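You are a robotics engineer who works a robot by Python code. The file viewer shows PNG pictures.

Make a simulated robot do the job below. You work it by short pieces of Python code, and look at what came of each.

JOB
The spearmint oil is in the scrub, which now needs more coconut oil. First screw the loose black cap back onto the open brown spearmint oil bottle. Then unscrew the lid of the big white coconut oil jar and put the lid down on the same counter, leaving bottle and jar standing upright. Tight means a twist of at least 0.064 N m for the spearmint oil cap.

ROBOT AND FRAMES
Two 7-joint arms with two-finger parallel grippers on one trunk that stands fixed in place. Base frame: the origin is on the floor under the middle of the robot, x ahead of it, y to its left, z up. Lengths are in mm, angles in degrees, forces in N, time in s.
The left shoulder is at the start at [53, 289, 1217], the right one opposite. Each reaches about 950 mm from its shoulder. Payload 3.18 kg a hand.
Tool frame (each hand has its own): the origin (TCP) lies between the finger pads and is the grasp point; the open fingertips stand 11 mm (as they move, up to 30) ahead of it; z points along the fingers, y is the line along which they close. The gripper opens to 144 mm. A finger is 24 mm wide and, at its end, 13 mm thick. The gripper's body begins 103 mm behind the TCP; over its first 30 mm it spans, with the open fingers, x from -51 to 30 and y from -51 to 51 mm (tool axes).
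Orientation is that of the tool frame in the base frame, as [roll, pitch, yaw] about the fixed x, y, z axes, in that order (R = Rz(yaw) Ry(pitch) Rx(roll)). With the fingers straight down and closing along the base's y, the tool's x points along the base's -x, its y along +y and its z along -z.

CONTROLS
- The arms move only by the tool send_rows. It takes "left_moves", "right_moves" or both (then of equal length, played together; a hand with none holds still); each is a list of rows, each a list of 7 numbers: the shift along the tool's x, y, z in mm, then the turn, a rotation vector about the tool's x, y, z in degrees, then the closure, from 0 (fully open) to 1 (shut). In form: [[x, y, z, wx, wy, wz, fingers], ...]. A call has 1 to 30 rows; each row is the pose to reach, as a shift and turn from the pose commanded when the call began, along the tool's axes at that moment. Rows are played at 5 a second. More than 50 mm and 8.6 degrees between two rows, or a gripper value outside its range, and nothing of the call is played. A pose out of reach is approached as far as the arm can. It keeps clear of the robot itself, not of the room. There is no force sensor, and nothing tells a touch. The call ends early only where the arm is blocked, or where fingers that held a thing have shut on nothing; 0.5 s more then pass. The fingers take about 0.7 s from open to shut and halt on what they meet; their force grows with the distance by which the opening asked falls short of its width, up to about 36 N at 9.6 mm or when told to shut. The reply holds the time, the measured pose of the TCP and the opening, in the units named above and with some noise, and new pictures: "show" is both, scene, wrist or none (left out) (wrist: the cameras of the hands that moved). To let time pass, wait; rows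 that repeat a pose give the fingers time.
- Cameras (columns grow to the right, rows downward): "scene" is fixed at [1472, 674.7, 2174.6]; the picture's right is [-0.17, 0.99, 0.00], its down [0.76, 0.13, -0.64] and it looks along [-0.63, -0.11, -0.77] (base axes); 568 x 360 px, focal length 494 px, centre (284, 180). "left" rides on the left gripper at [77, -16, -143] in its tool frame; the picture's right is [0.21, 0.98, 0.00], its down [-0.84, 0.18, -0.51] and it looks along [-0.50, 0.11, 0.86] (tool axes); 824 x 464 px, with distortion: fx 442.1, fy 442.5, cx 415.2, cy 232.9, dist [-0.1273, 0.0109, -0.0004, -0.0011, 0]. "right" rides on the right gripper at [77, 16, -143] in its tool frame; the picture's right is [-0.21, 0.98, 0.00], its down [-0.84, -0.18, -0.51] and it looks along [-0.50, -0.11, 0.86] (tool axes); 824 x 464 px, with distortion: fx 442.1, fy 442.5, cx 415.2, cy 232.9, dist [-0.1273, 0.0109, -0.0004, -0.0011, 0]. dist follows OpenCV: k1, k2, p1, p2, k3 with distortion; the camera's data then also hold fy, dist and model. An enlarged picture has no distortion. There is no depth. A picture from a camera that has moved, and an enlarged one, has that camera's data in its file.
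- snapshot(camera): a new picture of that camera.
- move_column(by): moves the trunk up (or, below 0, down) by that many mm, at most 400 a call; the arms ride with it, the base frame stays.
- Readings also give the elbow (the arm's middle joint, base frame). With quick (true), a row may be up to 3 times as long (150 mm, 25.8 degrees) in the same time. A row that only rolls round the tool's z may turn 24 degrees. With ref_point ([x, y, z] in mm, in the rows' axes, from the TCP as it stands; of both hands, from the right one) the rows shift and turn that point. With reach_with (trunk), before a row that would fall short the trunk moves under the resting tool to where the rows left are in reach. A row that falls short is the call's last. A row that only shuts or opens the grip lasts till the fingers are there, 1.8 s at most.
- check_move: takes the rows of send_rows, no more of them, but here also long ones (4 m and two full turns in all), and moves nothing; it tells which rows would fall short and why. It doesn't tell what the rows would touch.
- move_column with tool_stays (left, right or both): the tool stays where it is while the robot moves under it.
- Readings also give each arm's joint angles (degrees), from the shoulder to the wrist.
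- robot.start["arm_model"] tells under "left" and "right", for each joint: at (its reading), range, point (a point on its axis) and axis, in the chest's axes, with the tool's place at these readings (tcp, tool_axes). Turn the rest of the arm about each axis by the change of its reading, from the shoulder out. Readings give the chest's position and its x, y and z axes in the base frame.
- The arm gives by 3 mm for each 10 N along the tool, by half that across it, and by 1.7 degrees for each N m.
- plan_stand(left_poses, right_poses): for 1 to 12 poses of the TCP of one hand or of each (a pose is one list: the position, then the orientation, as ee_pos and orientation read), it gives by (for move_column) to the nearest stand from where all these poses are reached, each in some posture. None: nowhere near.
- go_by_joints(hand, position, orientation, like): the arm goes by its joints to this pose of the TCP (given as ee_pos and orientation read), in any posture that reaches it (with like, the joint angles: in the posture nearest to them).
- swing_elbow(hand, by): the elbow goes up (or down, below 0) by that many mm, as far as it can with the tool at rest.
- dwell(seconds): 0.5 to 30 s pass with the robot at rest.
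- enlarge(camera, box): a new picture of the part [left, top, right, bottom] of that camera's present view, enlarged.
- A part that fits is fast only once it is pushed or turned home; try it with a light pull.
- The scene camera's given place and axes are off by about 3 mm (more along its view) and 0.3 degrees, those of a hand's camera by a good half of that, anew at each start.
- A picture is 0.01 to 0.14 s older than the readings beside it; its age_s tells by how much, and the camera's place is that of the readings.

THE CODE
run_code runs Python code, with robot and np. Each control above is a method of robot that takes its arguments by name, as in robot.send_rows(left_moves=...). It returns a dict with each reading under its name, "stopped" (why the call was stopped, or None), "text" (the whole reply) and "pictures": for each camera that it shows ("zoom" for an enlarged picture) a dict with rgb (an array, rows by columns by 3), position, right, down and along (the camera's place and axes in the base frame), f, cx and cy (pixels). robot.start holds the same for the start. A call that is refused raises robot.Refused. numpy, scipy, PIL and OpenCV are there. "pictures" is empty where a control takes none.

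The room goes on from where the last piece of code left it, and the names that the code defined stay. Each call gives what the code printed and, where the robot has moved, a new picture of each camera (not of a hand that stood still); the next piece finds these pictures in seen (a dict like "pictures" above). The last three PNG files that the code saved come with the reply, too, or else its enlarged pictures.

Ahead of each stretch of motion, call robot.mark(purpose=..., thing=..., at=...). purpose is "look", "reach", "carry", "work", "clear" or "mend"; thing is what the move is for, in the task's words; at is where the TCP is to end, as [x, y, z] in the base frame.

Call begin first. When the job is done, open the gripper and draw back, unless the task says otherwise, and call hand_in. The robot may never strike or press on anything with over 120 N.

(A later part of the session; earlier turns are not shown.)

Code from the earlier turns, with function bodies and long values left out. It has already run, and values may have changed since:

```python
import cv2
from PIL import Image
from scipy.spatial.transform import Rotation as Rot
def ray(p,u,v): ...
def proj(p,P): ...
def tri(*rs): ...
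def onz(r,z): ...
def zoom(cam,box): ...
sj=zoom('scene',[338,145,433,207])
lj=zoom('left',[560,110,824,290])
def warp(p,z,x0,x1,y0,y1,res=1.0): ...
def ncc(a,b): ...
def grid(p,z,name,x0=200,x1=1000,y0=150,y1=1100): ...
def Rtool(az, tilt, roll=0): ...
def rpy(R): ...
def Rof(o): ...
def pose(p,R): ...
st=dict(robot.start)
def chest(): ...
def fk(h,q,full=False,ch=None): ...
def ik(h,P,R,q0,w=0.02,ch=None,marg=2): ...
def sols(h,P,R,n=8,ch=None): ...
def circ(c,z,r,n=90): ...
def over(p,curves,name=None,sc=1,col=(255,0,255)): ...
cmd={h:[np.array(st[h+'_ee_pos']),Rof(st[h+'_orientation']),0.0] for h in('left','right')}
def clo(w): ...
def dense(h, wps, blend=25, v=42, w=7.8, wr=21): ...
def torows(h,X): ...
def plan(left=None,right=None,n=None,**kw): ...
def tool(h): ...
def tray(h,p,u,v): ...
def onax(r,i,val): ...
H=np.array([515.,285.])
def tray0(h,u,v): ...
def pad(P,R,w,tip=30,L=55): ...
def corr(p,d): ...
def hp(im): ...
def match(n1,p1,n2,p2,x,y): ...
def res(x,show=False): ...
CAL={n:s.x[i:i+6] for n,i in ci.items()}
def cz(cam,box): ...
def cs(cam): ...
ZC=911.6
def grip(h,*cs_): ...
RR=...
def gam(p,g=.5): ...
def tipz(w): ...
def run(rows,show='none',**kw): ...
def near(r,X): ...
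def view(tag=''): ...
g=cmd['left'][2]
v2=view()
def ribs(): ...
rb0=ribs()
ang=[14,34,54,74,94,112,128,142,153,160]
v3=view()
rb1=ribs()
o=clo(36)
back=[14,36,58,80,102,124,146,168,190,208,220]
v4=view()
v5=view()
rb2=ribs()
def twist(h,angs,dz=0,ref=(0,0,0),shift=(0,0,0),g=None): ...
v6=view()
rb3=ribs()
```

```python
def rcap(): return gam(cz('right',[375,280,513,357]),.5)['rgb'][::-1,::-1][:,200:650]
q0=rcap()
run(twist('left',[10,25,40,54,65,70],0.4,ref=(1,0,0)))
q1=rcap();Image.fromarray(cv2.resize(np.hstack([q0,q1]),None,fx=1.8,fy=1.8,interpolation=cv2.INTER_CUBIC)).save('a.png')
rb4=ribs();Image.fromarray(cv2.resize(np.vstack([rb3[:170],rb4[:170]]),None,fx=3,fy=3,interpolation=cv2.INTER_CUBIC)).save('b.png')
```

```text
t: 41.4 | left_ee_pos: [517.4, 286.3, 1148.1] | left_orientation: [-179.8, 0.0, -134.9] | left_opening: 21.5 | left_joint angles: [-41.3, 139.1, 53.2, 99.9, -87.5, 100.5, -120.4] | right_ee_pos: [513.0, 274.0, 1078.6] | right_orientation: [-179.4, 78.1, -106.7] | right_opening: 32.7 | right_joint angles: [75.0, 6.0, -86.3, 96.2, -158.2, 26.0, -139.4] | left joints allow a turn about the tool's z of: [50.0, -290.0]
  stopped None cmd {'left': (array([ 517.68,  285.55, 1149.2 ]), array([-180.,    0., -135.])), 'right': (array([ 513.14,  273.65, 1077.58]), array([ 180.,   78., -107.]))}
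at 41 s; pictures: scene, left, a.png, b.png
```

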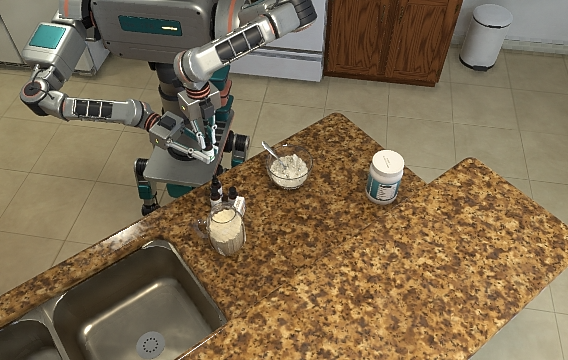

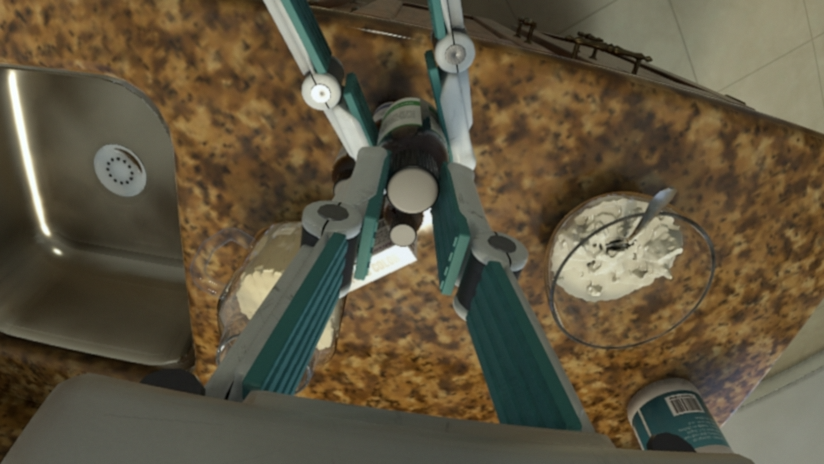

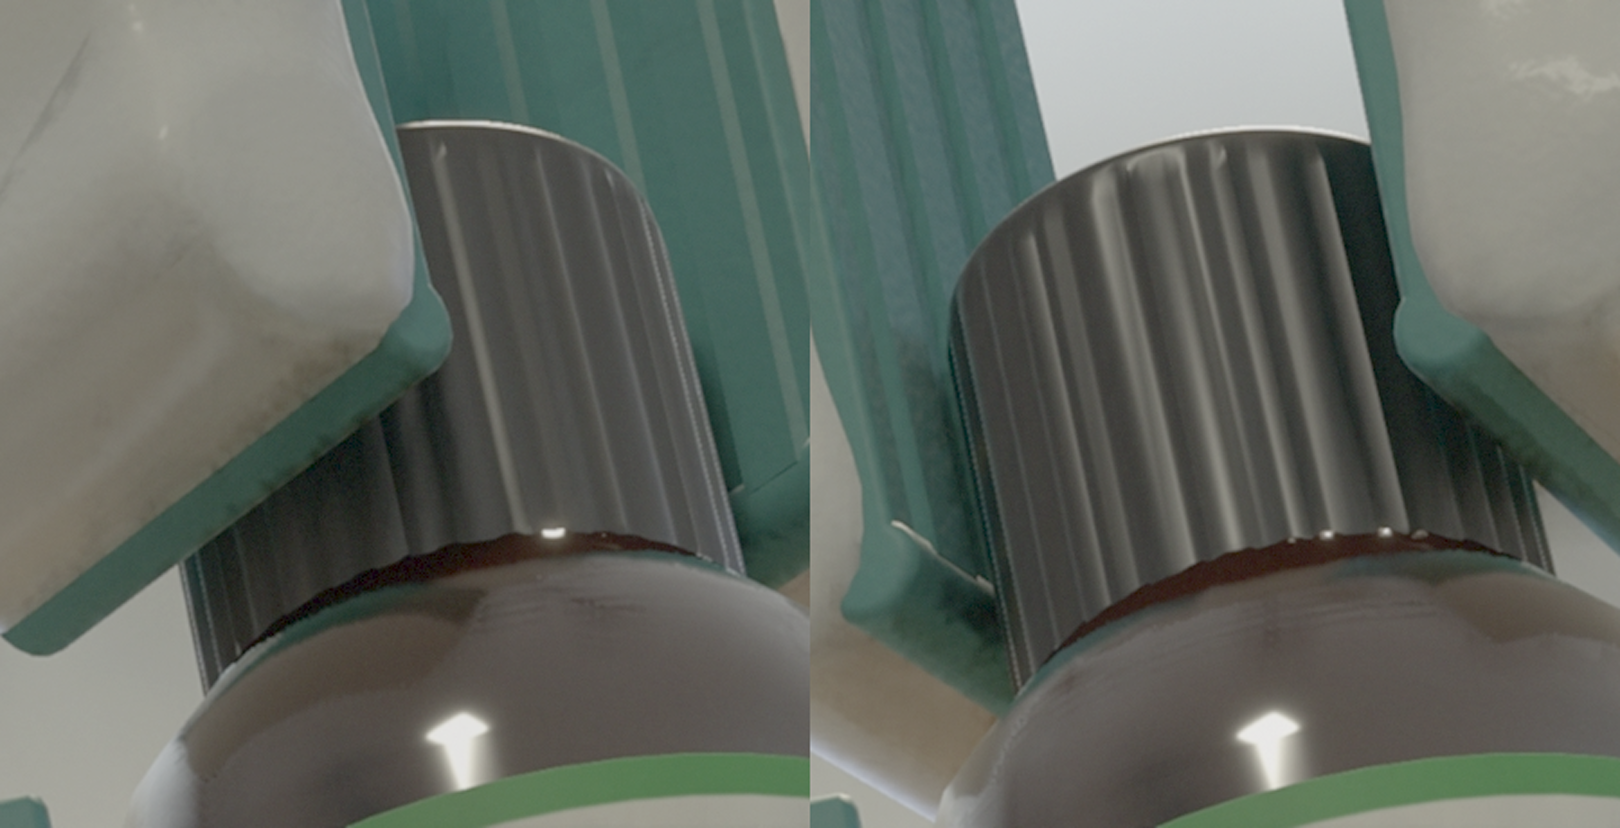

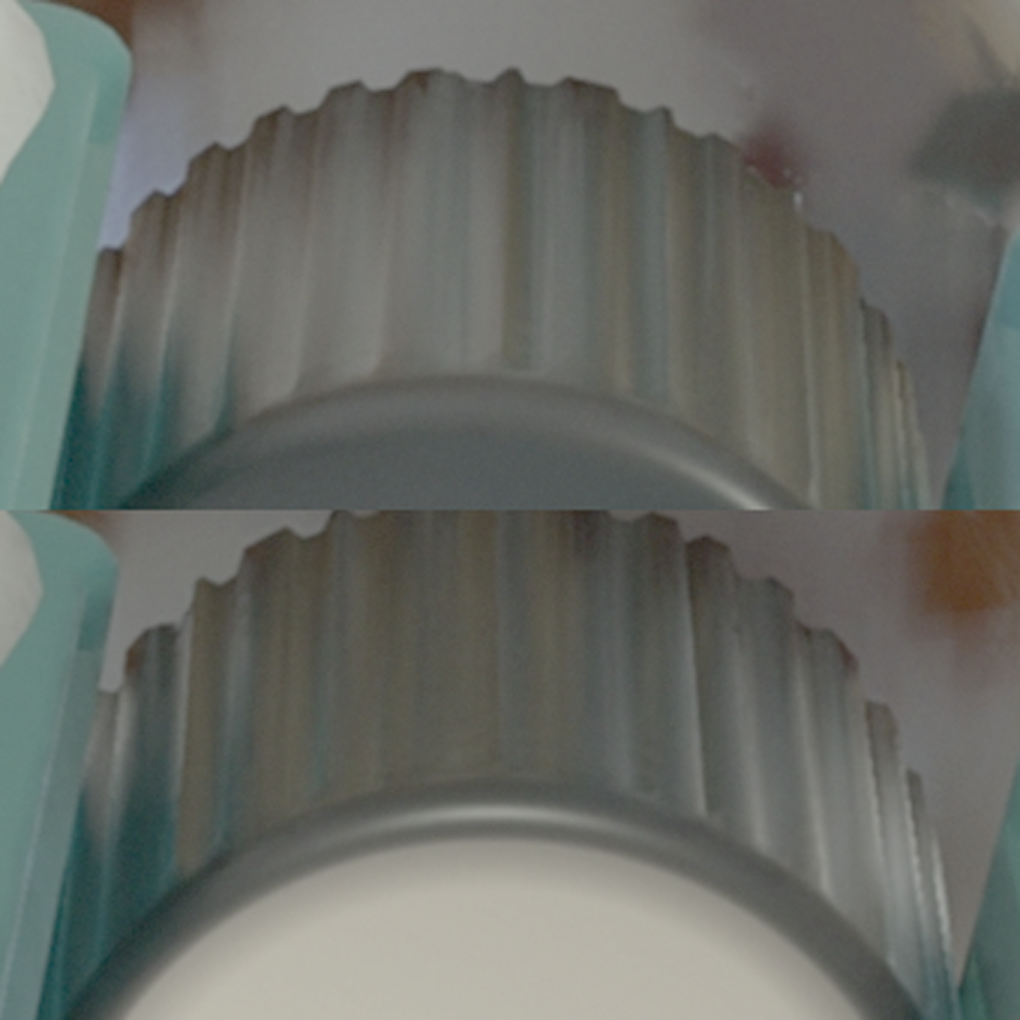

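```python
def yaw_avg(n=12):
    out=[]
    for h in('left','right'):
        Ms=[]
        for i in range(n):
            p=robot.snapshot(camera=h)['pictures'][h];Ms.append(np.c_[p['right'],p['down'],p['along']])
        out.append(Rot.from_matrix(np.array(Ms)).mean())
    return out
grip('left',clo(13))
ya=yaw_avg();q1=rcap()
run(twist('left',[6,14,21,25],0.1,ref=(3.2,0,0)))
yb=yaw_avg();print([(b_*a_.inv()).as_rotvec(degrees=True) for a_,b_ in zip(ya,yb)])
q2=rcap();Image.fromarray(cv2.resize(np.hstack([q1,q2]),None,fx=1.8,fy=1.8,interpolation=cv2.INTER_CUBIC)).save('a.png')
v7=view();Image.fromarray(np.vstack([v6,v7])).save('b.png')
```

```text
t: 42.0 | left_ee_pos: [517.4, 286.1, 1148.3] | left_orientation: [-179.7, 0.1, -134.8] | left_opening: 21.5 | left_joint angles: [-41.3, 139.0, 53.2, 100.0, -87.6, 100.4, -120.2] | right_ee_pos: [513.1, 273.9, 1078.8] | right_orientation: [-179.1, 78.0, -106.1] | right_opening: 32.7 | right_joint angles: [75.1, 6.1, -86.4, 96.1, -158.1, 25.9, -139.4] | left joints allow a turn about the tool's z of: [50.0, -290.0]
  stopped None cmd {'left': (array([ 517.68,  285.55, 1149.2 ]), array([-180.,    0., -135.])), 'right': (array([ 513.14,  273.65, 1077.58]), array([ 180.,   78., -107.]))}
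t: 43.3 | left_ee_pos: [518.7, 284.5, 1147.4] | left_orientation: [-179.6, 0.0, -159.5] | left_opening: 21.5 | left_joint angles: [-42.1, 138.9, 54.1, 99.9, -88.1, 100.9, -144.8] | right_ee_pos: [513.5, 274.2, 1079.2] | right_orientation: [179.6, 78.2, -107.9] | right_opening: 32.7 | right_joint angles: [74.6, 6.0, -86.0, 96.2, -158.8, 26.5, -139.3] | left joints allow a turn about the tool's z of: [20.0, -320.0]
  stopped None cmd {'left': (array([ 518.42,  284.38, 1149.1 ]), array([-180.,    0., -160.])), 'right': (array([ 513.14,  273.65, 1077.58]), array([ 180.,   78., -107.]))}
[array([ -0.06,   0.01, -24.65]), array([ 0.04,  0.16, -0.47])]
at 43 s; pictures: scene, left, a.png, b.png
```

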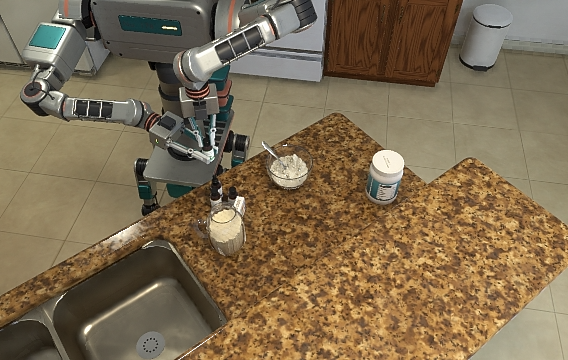

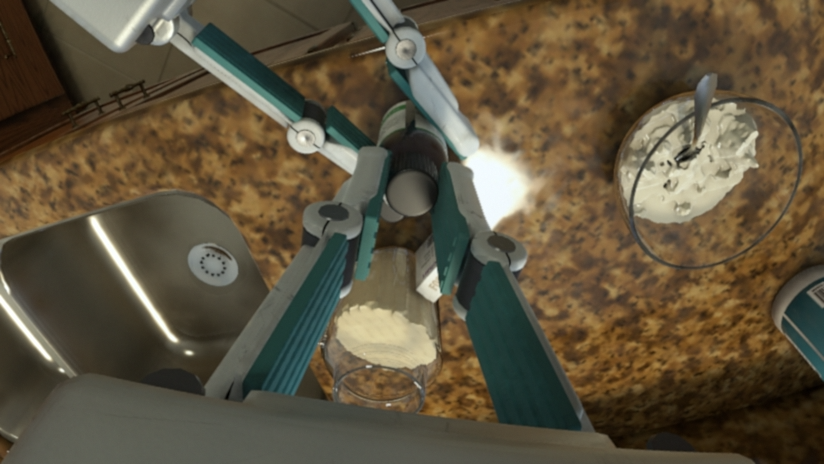

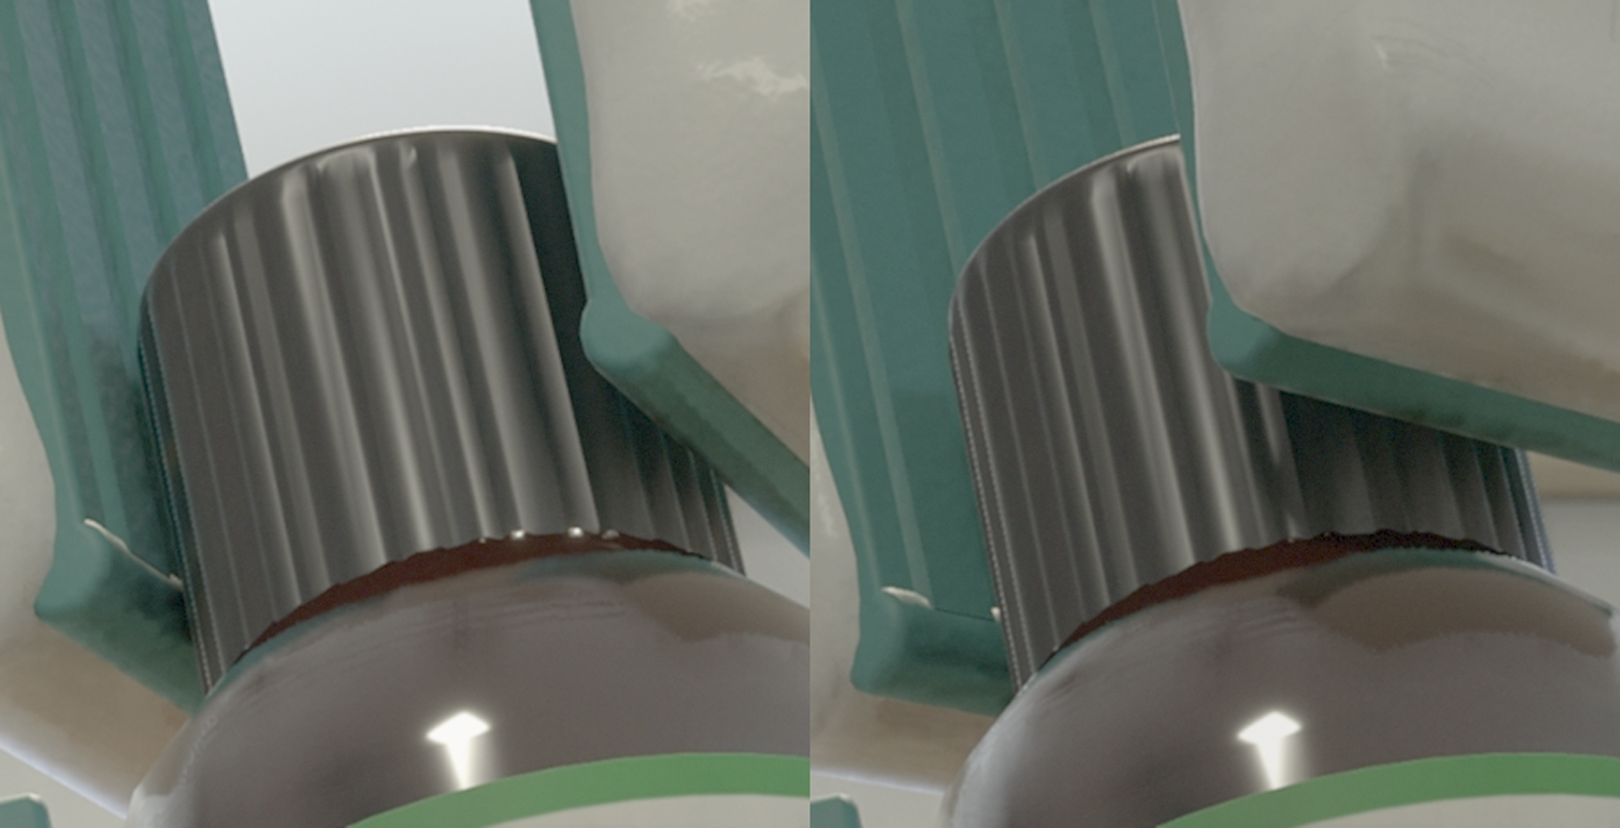

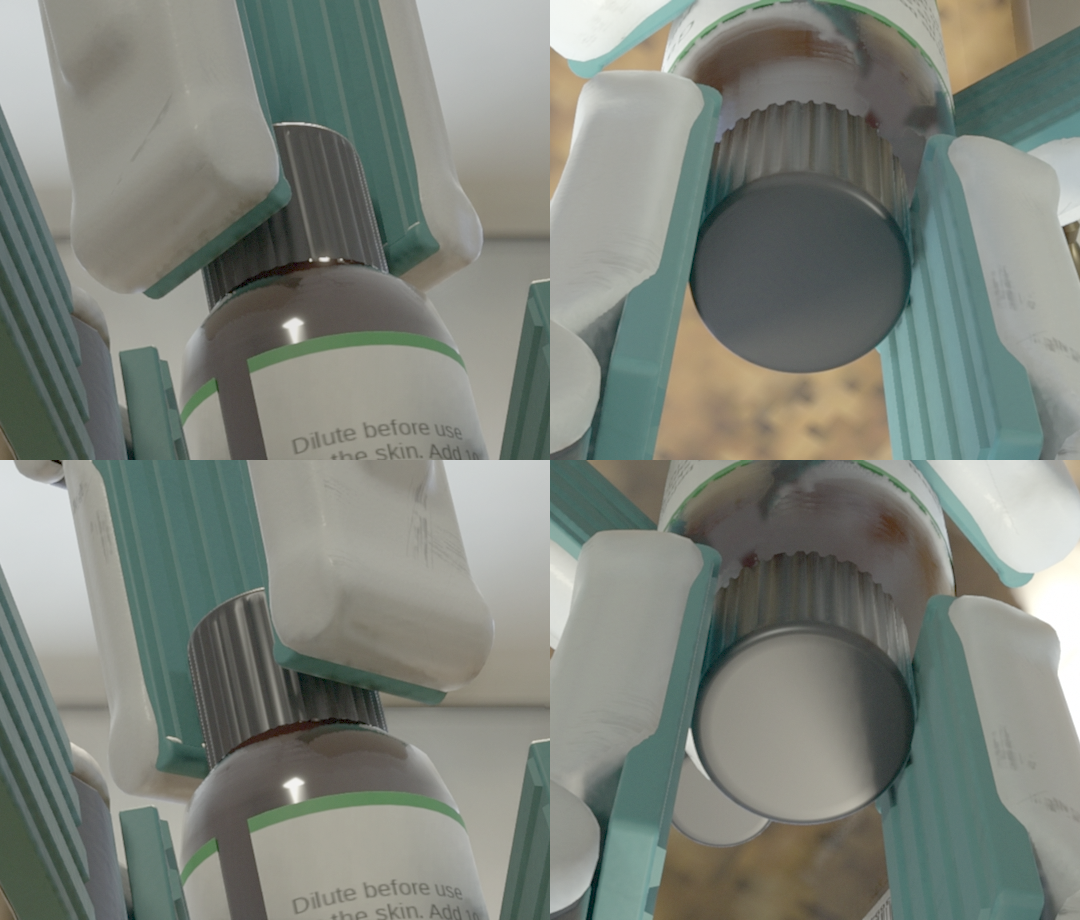

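```python
grip('left',1.0)
if 19.5<st['left_opening']<22:
    robot.mark(purpose='clear',thing='spearmint oil bottle',at=[513,274,1078])
    grip('right',clo(80))
    v8=view();Image.fromarray(np.vstack([v7,v8])).save('b.png')
    GJ=np.r_[H,1125]-RR[:,2]*6
    RB=Rtool(-125,90)
    rows=plan(left=[([540,345,1149],None,None),([670,503,1149],RB,None),([679,509,1090],None,None),([679,509,1024],None,None)],right=[(cmd['right'][0]-RR[:,2]*50,None,clo(100)),(GJ-RR[:,2]*85,None,0.0)],v=32,blend=18)
    print(robot.check_move(**rows)['text'],len(rows['left_moves']))
```

```text
t: 44.1 | left_ee_pos: [518.7, 284.6, 1147.5] | left_orientation: [-179.7, 0.1, -159.5] | left_opening: 21.5 | left_joint angles: [-42.0, 139.0, 54.0, 99.9, -88.1, 100.9, -144.8] | right_ee_pos: [513.4, 274.4, 1079.2] | right_orientation: [179.9, 78.0, -107.6] | right_opening: 32.4 | right_joint angles: [74.6, 6.0, -86.0, 96.2, -158.7, 26.4, -139.3] | left joints allow a turn about the tool's z of: [20.0, -320.0]
  stopped None cmd {'left': (array([ 518.42,  284.38, 1149.1 ]), array([-180.,    0., -160.])), 'right': (array([ 513.14,  273.65, 1077.58]), array([ 180.,   78., -107.]))}
t: 45.0 | left_ee_pos: [518.7, 284.4, 1147.2] | left_orientation: [-179.9, 0.1, -160.0] | left_opening: 21.5 | left_joint angles: [-42.0, 139.1, 54.0, 99.9, -88.1, 100.9, -145.3] | right_ee_pos: [513.0, 273.8, 1079.6] | right_orientation: [179.7, 78.0, -107.6] | right_opening: 80.1 | right_joint angles: [74.7, 6.1, -86.1, 96.2, -158.4, 26.0, -139.3] | right joints allow a turn about the tool's z of: [100.0, -40.0]
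  stopped None cmd {'left': (array([ 518.42,  284.38, 1149.1 ]), array([-180.,    0., -160.])), 'right': (array([ 513.14,  273.65, 1077.58]), array([ 180.,   78., -107.]))}
every row is in reach 15
at 45 s; pictures: scene, right, b.png
```

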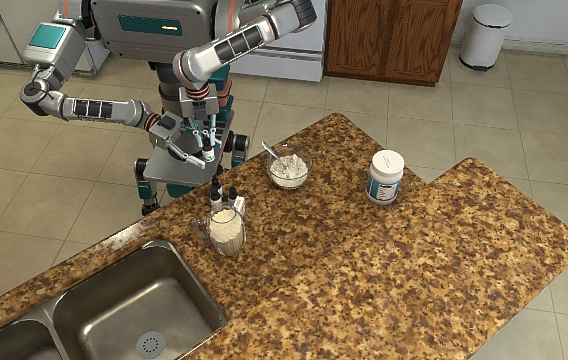

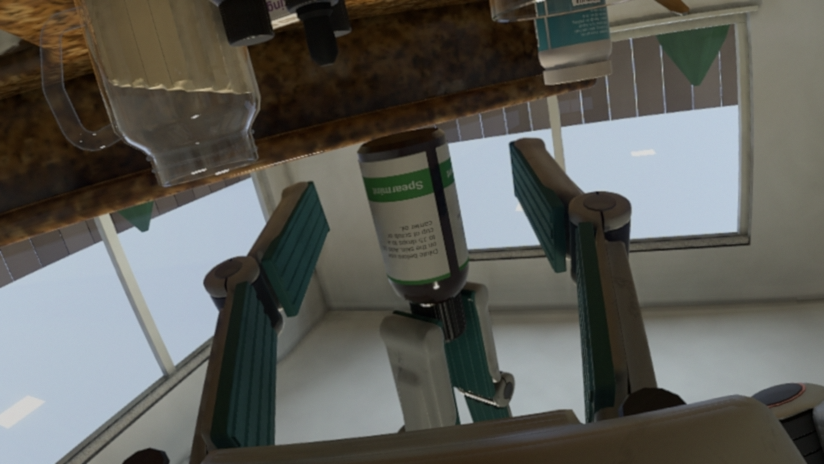

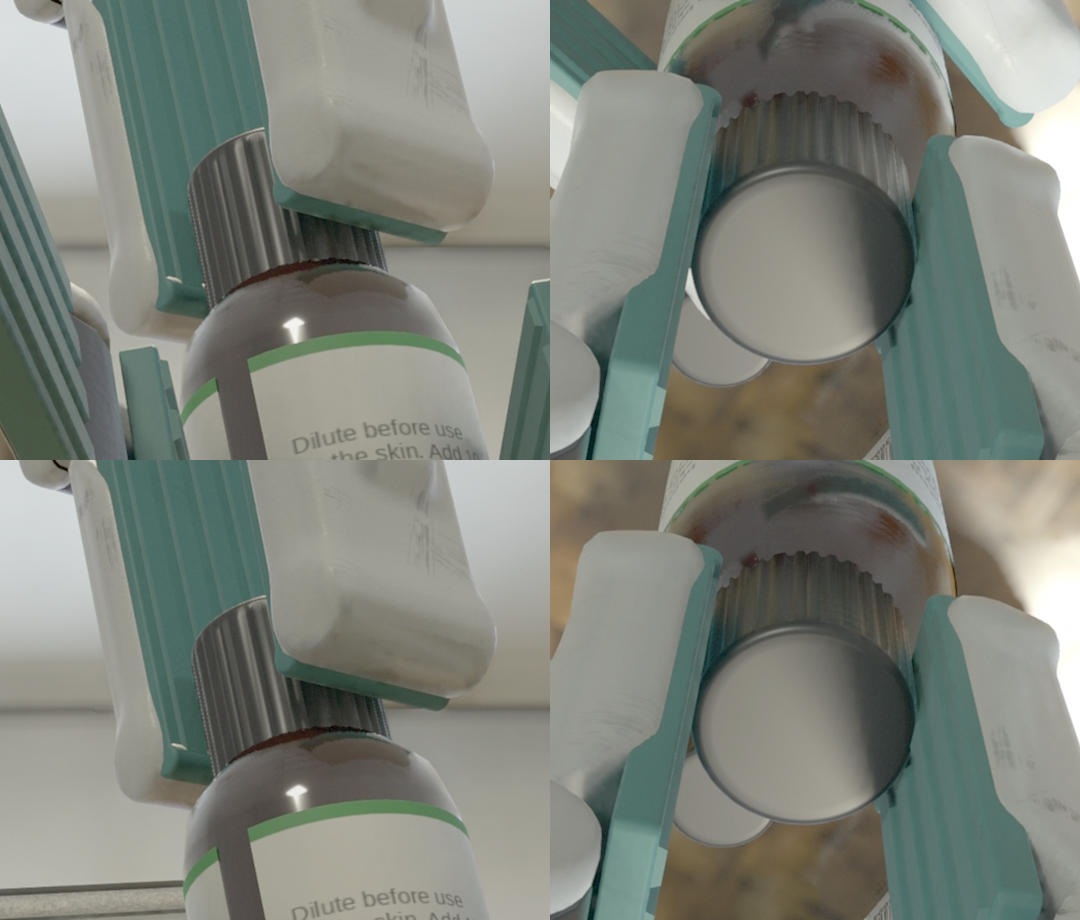

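```python
def extend(rows,h,zs):
    k=h+'_moves';last=list(rows[k][-1]);P,R,_=cmd[h];E=P+R@np.array(last[:3])
    for z in zs:
        rows[k].append([*map(float,R.T@(np.r_[E[:2],z]-P))]+last[3:])
        for kk in rows:
            if kk!=k: rows[kk].append(list(rows[kk][-1]))
    return rows
robot.mark(purpose='carry',thing='spearmint oil bottle',at=[679,509,1011])
run(extend(rows,'left',[1017,1013,1011]))
l=cz('left',[345,90,483,240]);sc=cz('scene',[225,185,320,255])
```

```text
t: 49.1 | left_ee_pos: [678.3, 508.1, 1012.1] | left_orientation: [-179.9, 0.1, -125.1] | left_opening: 21.5 | left_joint angles: [-66.7, 144.2, 40.8, 48.1, -80.2, 93.5, -152.9] | right_ee_pos: [487.4, 199.8, 1145.1] | right_orientation: [179.3, 78.1, -108.0] | right_opening: 142.9 | right_joint angles: [81.6, 17.8, -83.9, 112.1, -153.8, 31.8, -138.2] | left joints allow a turn about the tool's z of: [20.0, -320.0] | right joints allow a turn about the tool's z of: [150.0, -50.0]
  stopped None cmd {'left': (array([ 679.,  509., 1011.]), array([-180.,    0., -125.])), 'right': (array([ 488.98,  199.88, 1143.92]), array([-180.,   78., -107.]))}
at 49 s; pictures: scene, right, left, 215_zoom.png, 216_zoom.png
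```

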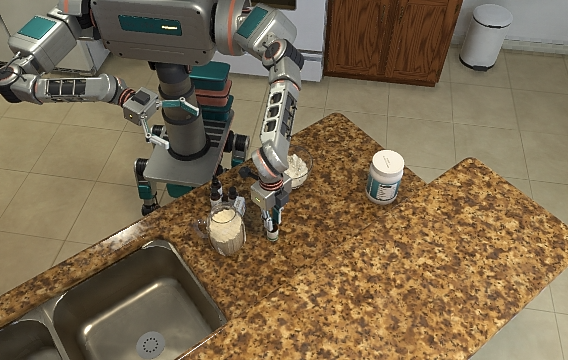

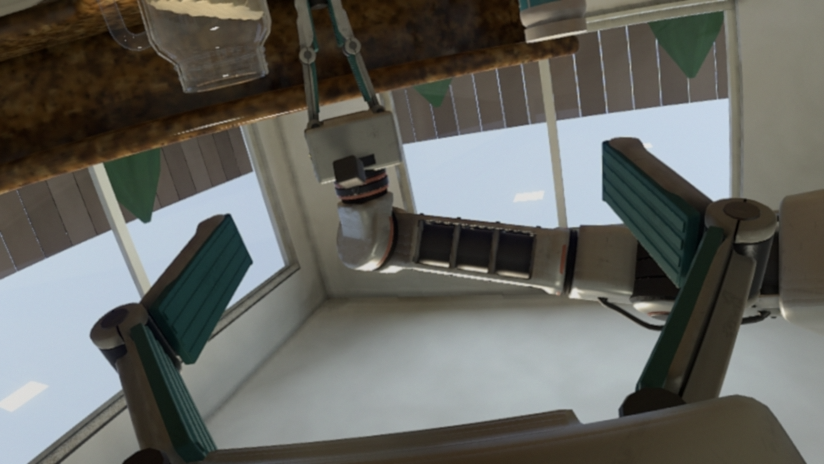

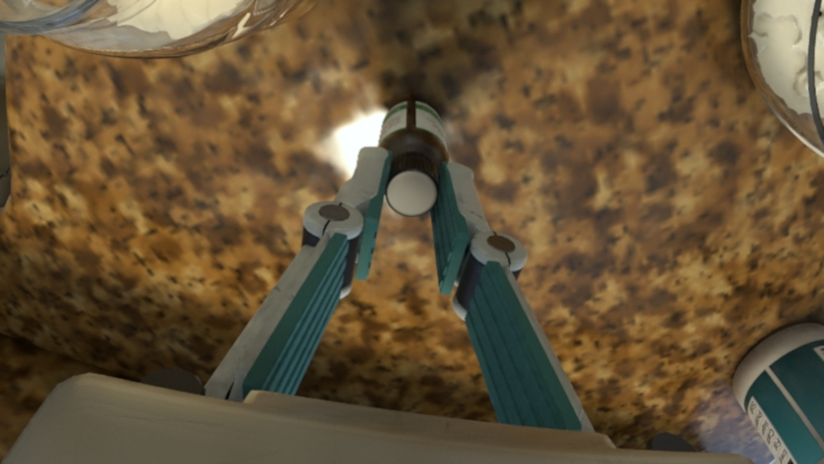

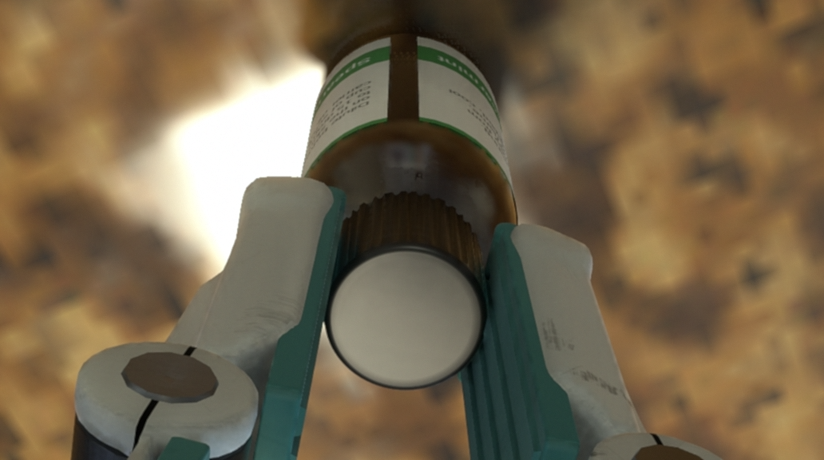

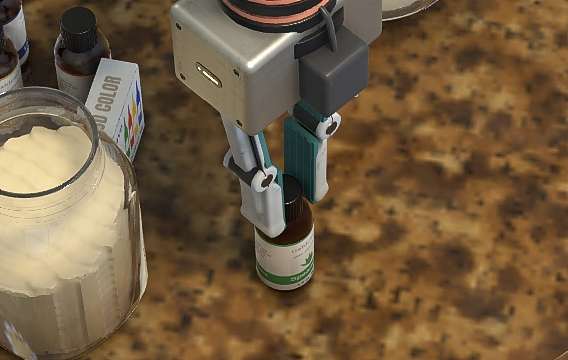

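```python
run({'left_moves':[[0,0,2.2,0,0,0,1.0]]})
robot.mark(purpose='clear',thing='spearmint oil bottle',at=[675,512,1080])
grip('left',clo(50))
J,e=tri(ray(corr(sj,CAL['scene']),301,96),ray(corr(lj,CAL['left']),408,303));print(J,e)
q=np.array(st['left_joint angles'])
for p,az in [([660,530,1120],-122),([560,680,1140],-105),([453,820,1130],-90),([453,820,1076],-90),([453,820,1215],-90),([490,550,1215],-130),([*H,1215],-168)]:
    q,e=ik('left',np.array(p,float),Rtool(az,90),q);print(p,q.round(0),round(e,1))
```

```text
t: 49.5 | left_ee_pos: [678.3, 508.1, 1012.0] | left_orientation: [-179.9, 0.1, -125.1] | left_opening: 21.5 | left_joint angles: [-66.7, 144.2, 40.8, 48.0, -80.2, 93.5, -152.9] | right_ee_pos: [486.9, 199.4, 1145.3] | right_orientation: [179.3, 78.1, -108.0] | right_opening: 142.9 | right_joint angles: [81.6, 17.8, -83.9, 112.2, -153.8, 31.8, -138.1] | left joints allow a turn about the tool's z of: [20.0, -320.0]
  stopped None cmd {'left': (array([ 679. ,  509. , 1008.8]), array([-180.,    0., -125.])), 'right': (array([ 488.98,  199.88, 1143.92]), array([-180.,   78., -107.]))}
t: 50.3 | left_ee_pos: [677.4, 508.5, 1008.4] | left_orientation: [-179.9, 0.1, -125.1] | left_opening: 49.8 | left_joint angles: [-66.9, 144.0, 40.9, 48.5, -80.2, 92.9, -152.4] | right_ee_pos: [487.2, 199.5, 1145.5] | right_orientation: [179.3, 78.1, -108.0] | right_opening: 142.9 | right_joint angles: [81.6, 17.8, -83.9, 112.2, -153.8, 31.8, -138.1] | left joints allow a turn about the tool's z of: [20.0, -320.0]
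  stopped None cmd {'left': (array([ 679. ,  509. , 1008.8]), array([-180.,    0., -125.])), 'right': (array([ 488.98,  199.88, 1143.92]), array([-180.,   78., -107.]))}
[ 451.6   821.58 1062.92] [0.54, 0.54]
[660, 530, 1120] [ -56.  145.   36.   45.  -82.  107. -160.] 0.0
[560, 680, 1140] [ -44.  130.   26.   48.  -89.  110. -158.] 0.0
[453, 820, 1130] [ -41.  121.   18.   36.  -93.  115. -166.] 0.0
[453, 820, 1076] [ -41.  116.   20.   43.  -93.  107. -158.] 0.0
[453, 820, 1215] [ -33.  127.    8.   33.  -90.  121. -170.] 17.8
[490, 550, 1215] [ -17.  129.   20.   83.  -90.  113. -160.] 0.0
[np.float64(515.0), np.float64(285.0), 1215] [ -32.  145.   46.   94.  -79.  104. -162.] 0.0
at 50 s; pictures: scene, left
```

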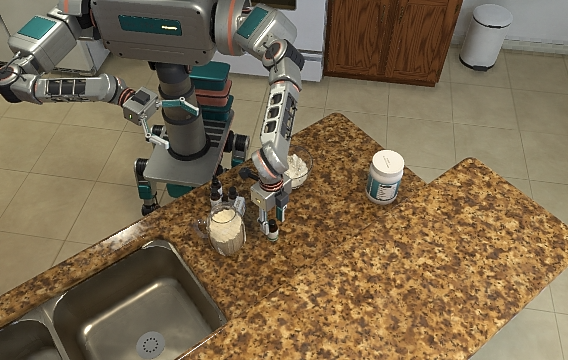

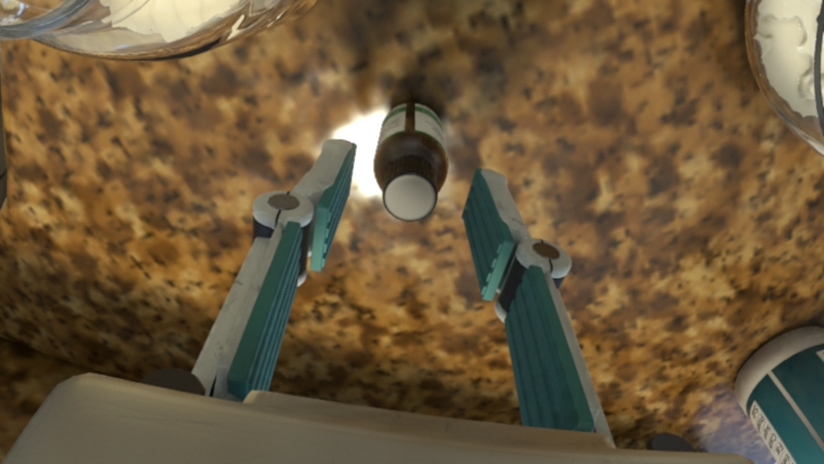

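```python
J0=np.array([452.5,821.])
RJ=Rtool(-85,90)
robot.mark(purpose='reach',thing='coconut oil jar',at=[452,821,1112])
rows=plan(left=[([677,510,1070],None,clo(56)),([600,630,1125],Rtool(-107,90),clo(122)),([462,808,1130],RJ,None),([*J0,1112],None,None)],v=40,blend=16)
t=robot.check_move(**rows)['text'];print(t,len(rows['left_moves']))
if t.startswith('every'):
    run(rows)
    l=cz('left',[240,30,590,330]);sc=cz('scene',[338,140,433,210])
    jp=[circ(J0,z,r) for z,r in [(ZC+4,50),(1030,51),(1045,46.5),(1065,46.5)]]
    over(l,jp,'a.png',1.5);over(sc,jp,'b.png',2)
```

```text
every row is in reach 14
t: 53.6 | left_ee_pos: [453.4, 821.9, 1110.9] | left_orientation: [-179.9, -0.1, -85.2] | left_opening: 121.9 | left_joint angles: [-40.3, 119.2, 17.3, 38.4, -91.3, 110.9, -157.6] | right_ee_pos: [487.2, 199.8, 1145.3] | right_orientation: [179.3, 78.1, -108.0] | right_opening: 142.9 | right_joint angles: [81.5, 17.8, -83.9, 112.1, -153.9, 31.8, -138.1] | left joints allow a turn about the tool's z of: [10.0, -330.0]
  stopped None cmd {'left': (array([ 452.5,  821. , 1112. ]), array([180.,   0., -85.])), 'right': (array([ 488.98,  199.88, 1143.92]), array([-180.,   78., -107.]))}
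at 54 s; pictures: scene, left, a.png, b.png
```

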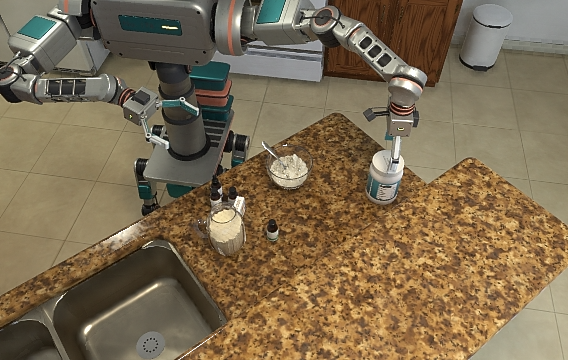

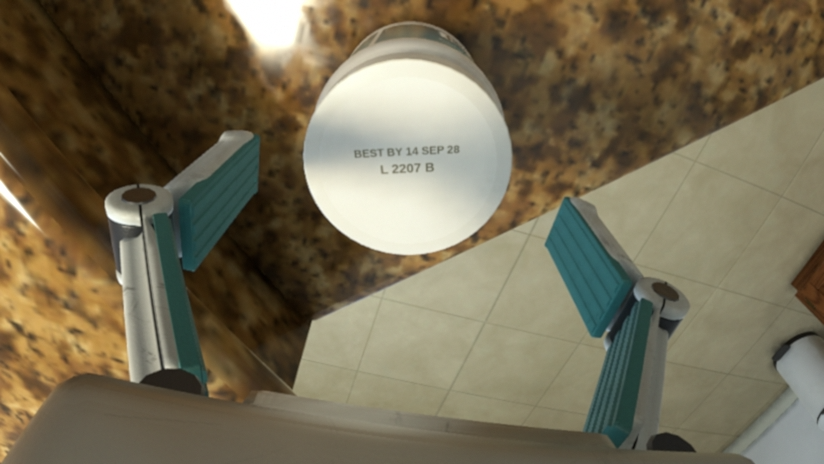

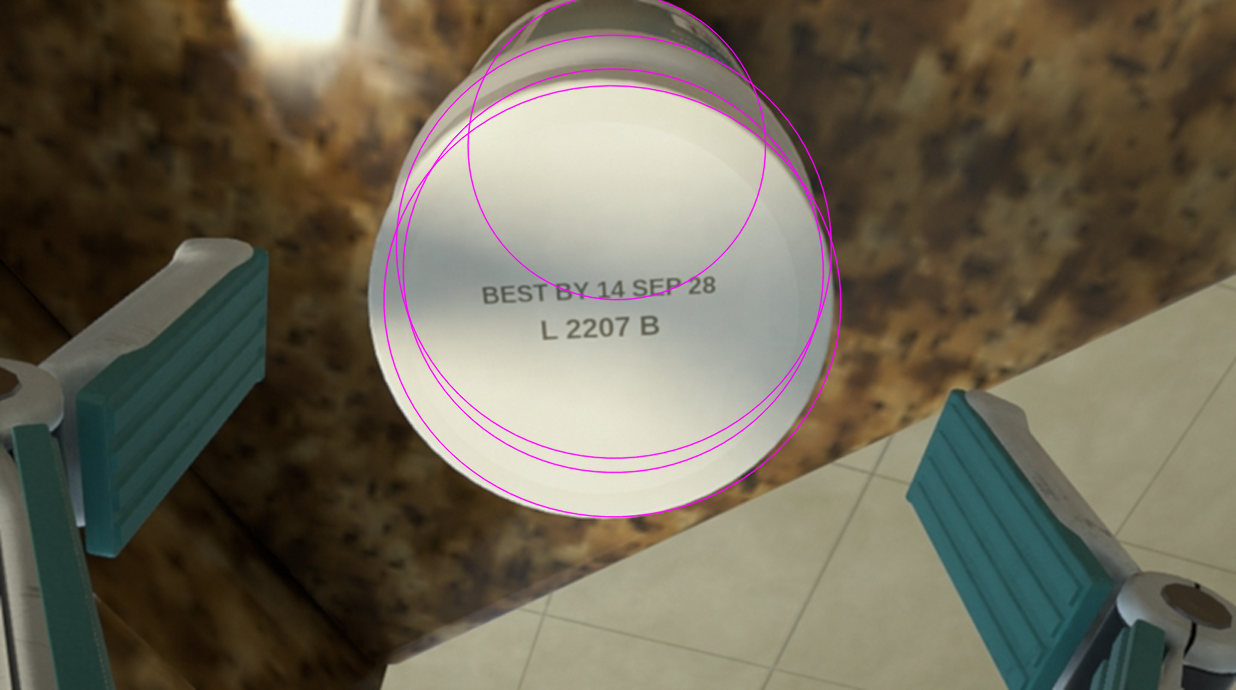

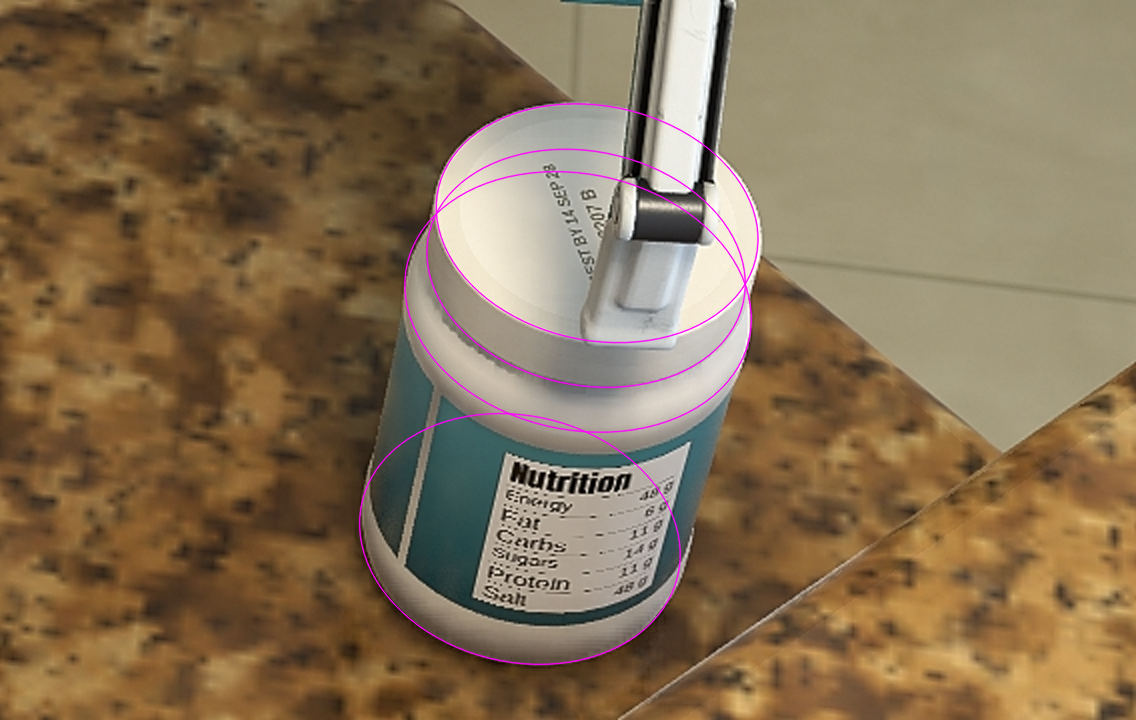

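```python
print(tri(ray(l,650/1.5,326/1.5),ray(sc,589/2,195/2),ray(corr(lj,CAL['left']),421,293)))
def fitc(pts):
    pts=np.array(pts)[:,:2];A=np.c_[2*pts,np.ones(len(pts))];s_=np.linalg.lstsq(A,(pts**2).sum(1),rcond=None)[0];return s_[:2],np.sqrt(s_[2]+s_[:2]@s_[:2])
P,R=tool('left')
for z in(1065,1067):
    c_,r_=fitc([onz(ray(l,u/1.5,v/1.5),z) for u,v in[(369,300),(833,300),(600,80),(603,518)]]);print(c_,r_,R.T@(np.r_[c_,z]-P))
s_=corr(seen['left'],CAL['left'])
for uv in[(139,195),(665,292)]: print(onax(tray('left',s_,*uv),0,13.78)+[0,0,61.43],tipz(122),tipz(93))
```

```text
(array([ 445.1 ,  818.38, 1067.46]), [0.6, 0.16, 0.63])
[454.59 821.48] 47.19669660636504 [ 0.44 -1.07 45.9 ]
[454.79 820.7 ] 46.69187167469163 [ 1.24 -1.2  43.9 ]
[ 13.78 -74.49  20.21] 18.69029263803857 25.37592222388696
[13.78 76.11 20.03] 18.69029263803857 25.37592222388696
at 54 s; pictures: none, as the robot has not moved
```

```python
JP=cmd['left'][0]+cmd['left'][1]@[1.2,-2.0,0];JP[2]=1076.5
robot.mark(purpose='reach',thing='coconut oil jar',at=[float(v) for v in JP])
run(plan(left=[(JP,None,clo(114))],v=16,blend=6))
grip('left',1.0)
TJ=tool('left');lj0=cz('left',[240,30,590,330])
if 89<st['left_opening']<95:
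    robot.mark(purpose='carry',thing='coconut oil jar',at=[515,285,1210])
    run(plan(left=[(JP+[-2,-3,22],None,None)],v=10,blend=4))
    lj1=cz('left',[240,30,590,330]);sc=cz('scene',[338,140,433,210])
```

```text
t: 54.7 | left_ee_pos: [454.6, 820.1, 1075.1] | left_orientation: [-180.0, 0.0, -85.3] | left_opening: 114.7 | left_joint angles: [-41.3, 116.8, 18.0, 42.6, -90.4, 105.7, -152.9] | right_ee_pos: [487.4, 199.8, 1145.2] | right_orientation: [179.3, 78.1, -108.0] | right_opening: 142.9 | right_joint angles: [81.5, 17.8, -83.9, 112.1, -153.9, 31.8, -138.1] | left joints allow a turn about the tool's z of: [20.0, -320.0]
  stopped None cmd {'left': (array([ 454.6 ,  819.98, 1076.5 ]), array([180.,   0., -85.])), 'right': (array([ 488.98,  199.88, 1143.92]), array([-180.,   78., -107.]))}
t: 55.9 | left_ee_pos: [454.8, 820.0, 1075.4] | left_orientation: [-179.9, 0.0, -85.3] | left_opening: 95.7 | left_joint angles: [-41.2, 116.8, 18.0, 42.7, -90.4, 105.6, -152.9] | right_ee_pos: [487.4, 199.7, 1145.1] | right_orientation: [179.2, 78.2, -108.1] | right_opening: 142.9 | right_joint angles: [81.5, 17.8, -83.9, 112.1, -153.9, 31.8, -138.1] | left joints allow a turn about the tool's z of: [20.0, -320.0]
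  stopped None cmd {'left': (array([ 454.6 ,  819.98, 1076.5 ]), array([180.,   0., -85.])), 'right': (array([ 488.98,  199.88, 1143.92]), array([-180.,   78., -107.]))}
at 56 s; pictures: scene, left, 228_zoom.png
```

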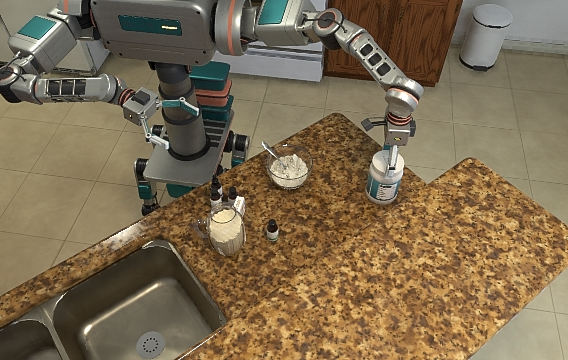

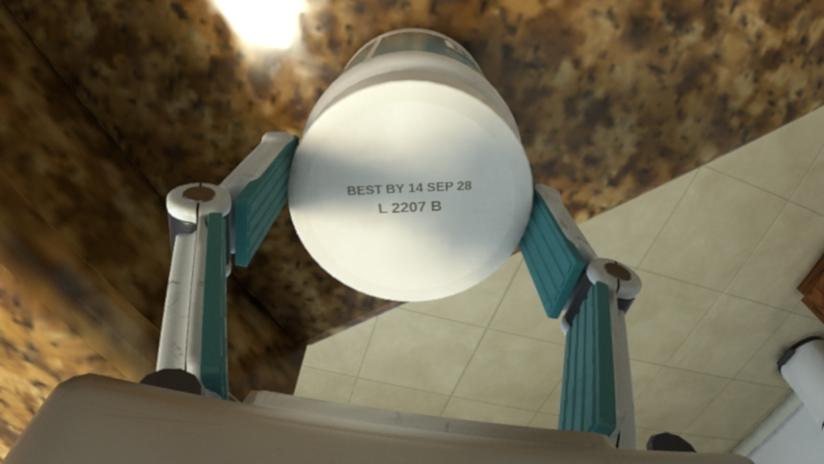

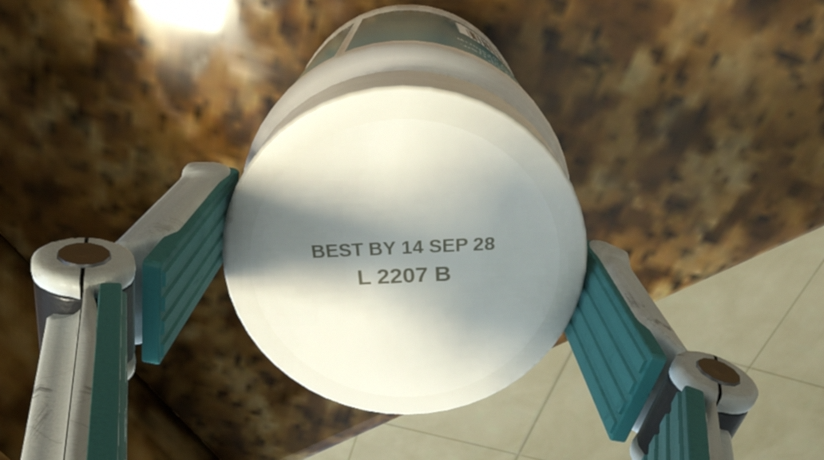

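```python
robot.mark(purpose='carry',thing='coconut oil jar',at=[515,285,1210])
run(plan(left=[(JP+[-2,-3,20],None,None)],v=10,blend=4))
lj1=cz('left',[240,30,590,330]);sc=cz('scene',[338,140,433,210])
```

```text
t: 57.2 | left_ee_pos: [452.3, 818.3, 1095.3] | left_orientation: [-179.9, 0.0, -85.3] | left_opening: 95.7 | left_joint angles: [-38.7, 117.7, 16.5, 42.7, -91.2, 107.9, -153.9] | right_ee_pos: [487.7, 200.0, 1145.0] | right_orientation: [179.2, 78.2, -108.1] | right_opening: 142.9 | right_joint angles: [81.5, 17.8, -83.9, 112.1, -153.9, 31.8, -138.1] | left joints allow a turn about the tool's z of: [10.0, -320.0]
  stopped None cmd {'left': (array([ 452.6 ,  816.98, 1096.5 ]), array([180.,   0., -85.])), 'right': (array([ 488.98,  199.88, 1143.92]), array([-180.,   78., -107.]))}
at 57 s; pictures: scene, left, 231_zoom.png, 232_zoom.png
```

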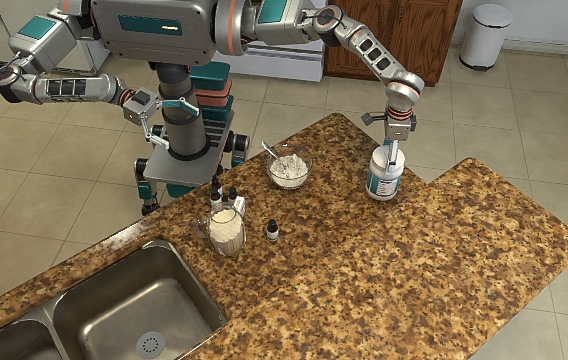

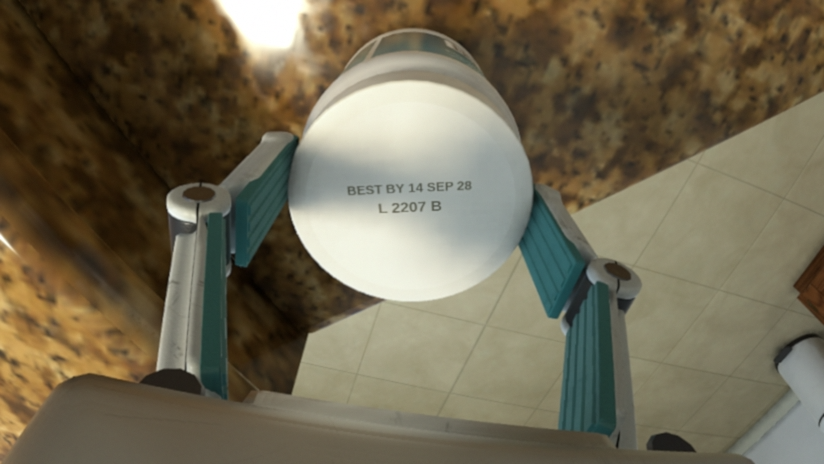

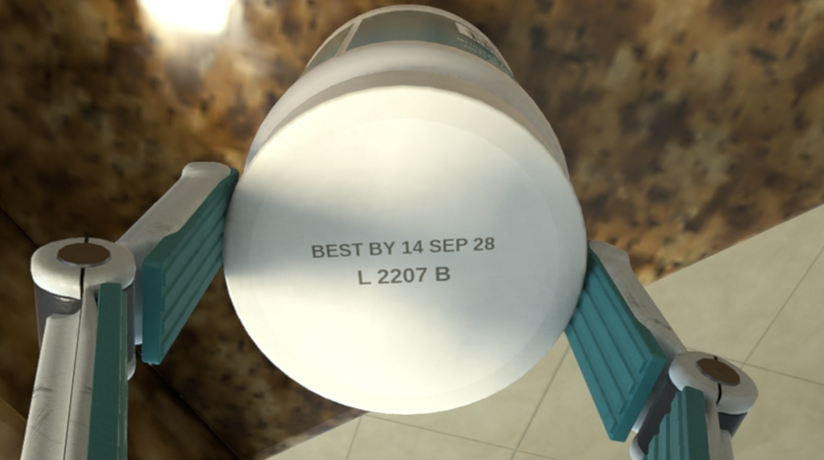

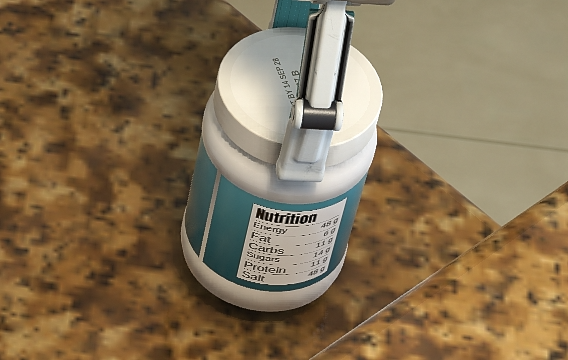

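```python
rows=plan(left=[([462,740,1200],Rtool(-92,90),None),([495,480,1211],Rtool(-132,90),None),([*H,1210],Rtool(-168,90),None)],v=30,blend=25)
t=robot.check_move(**rows)['text'];print(t,len(rows['left_moves']))
if t.startswith('every'):
    run(rows)
    P,R=tool('left');JH=P.copy()
    jp=[circ(P,P[2]+z,r) for z,r in [(-159,50),(-85,51),(-45,51),(-28.4,47),(-8.4,47)]]+pad(*tool('right'),143,11)
    over(cs('right'),jp,'a.png',1.5);sc=cz('scene',[140,85,280,180]);over(sc,jp,'b.png',2)
```

```text
every row is in reach 23
t: 62.2 | left_ee_pos: [516.9, 285.1, 1209.4] | left_orientation: [180.0, -0.3, -168.2] | left_opening: 95.7 | left_joint angles: [-38.0, 141.2, 55.6, 93.9, -88.0, 110.3, -160.7] | right_ee_pos: [487.8, 199.9, 1145.1] | right_orientation: [179.2, 78.2, -108.1] | right_opening: 142.9 | right_joint angles: [81.6, 17.8, -83.9, 112.2, -153.9, 31.8, -138.1] | left joints allow a turn about the tool's z of: [10.0, -330.0]
  stopped None cmd {'left': (array([ 515.,  285., 1210.]), array([-180.,    0., -168.])), 'right': (array([ 488.98,  199.88, 1143.92]), array([-180.,   78., -107.]))}
at 62 s; pictures: scene, left, a.png, b.png
```

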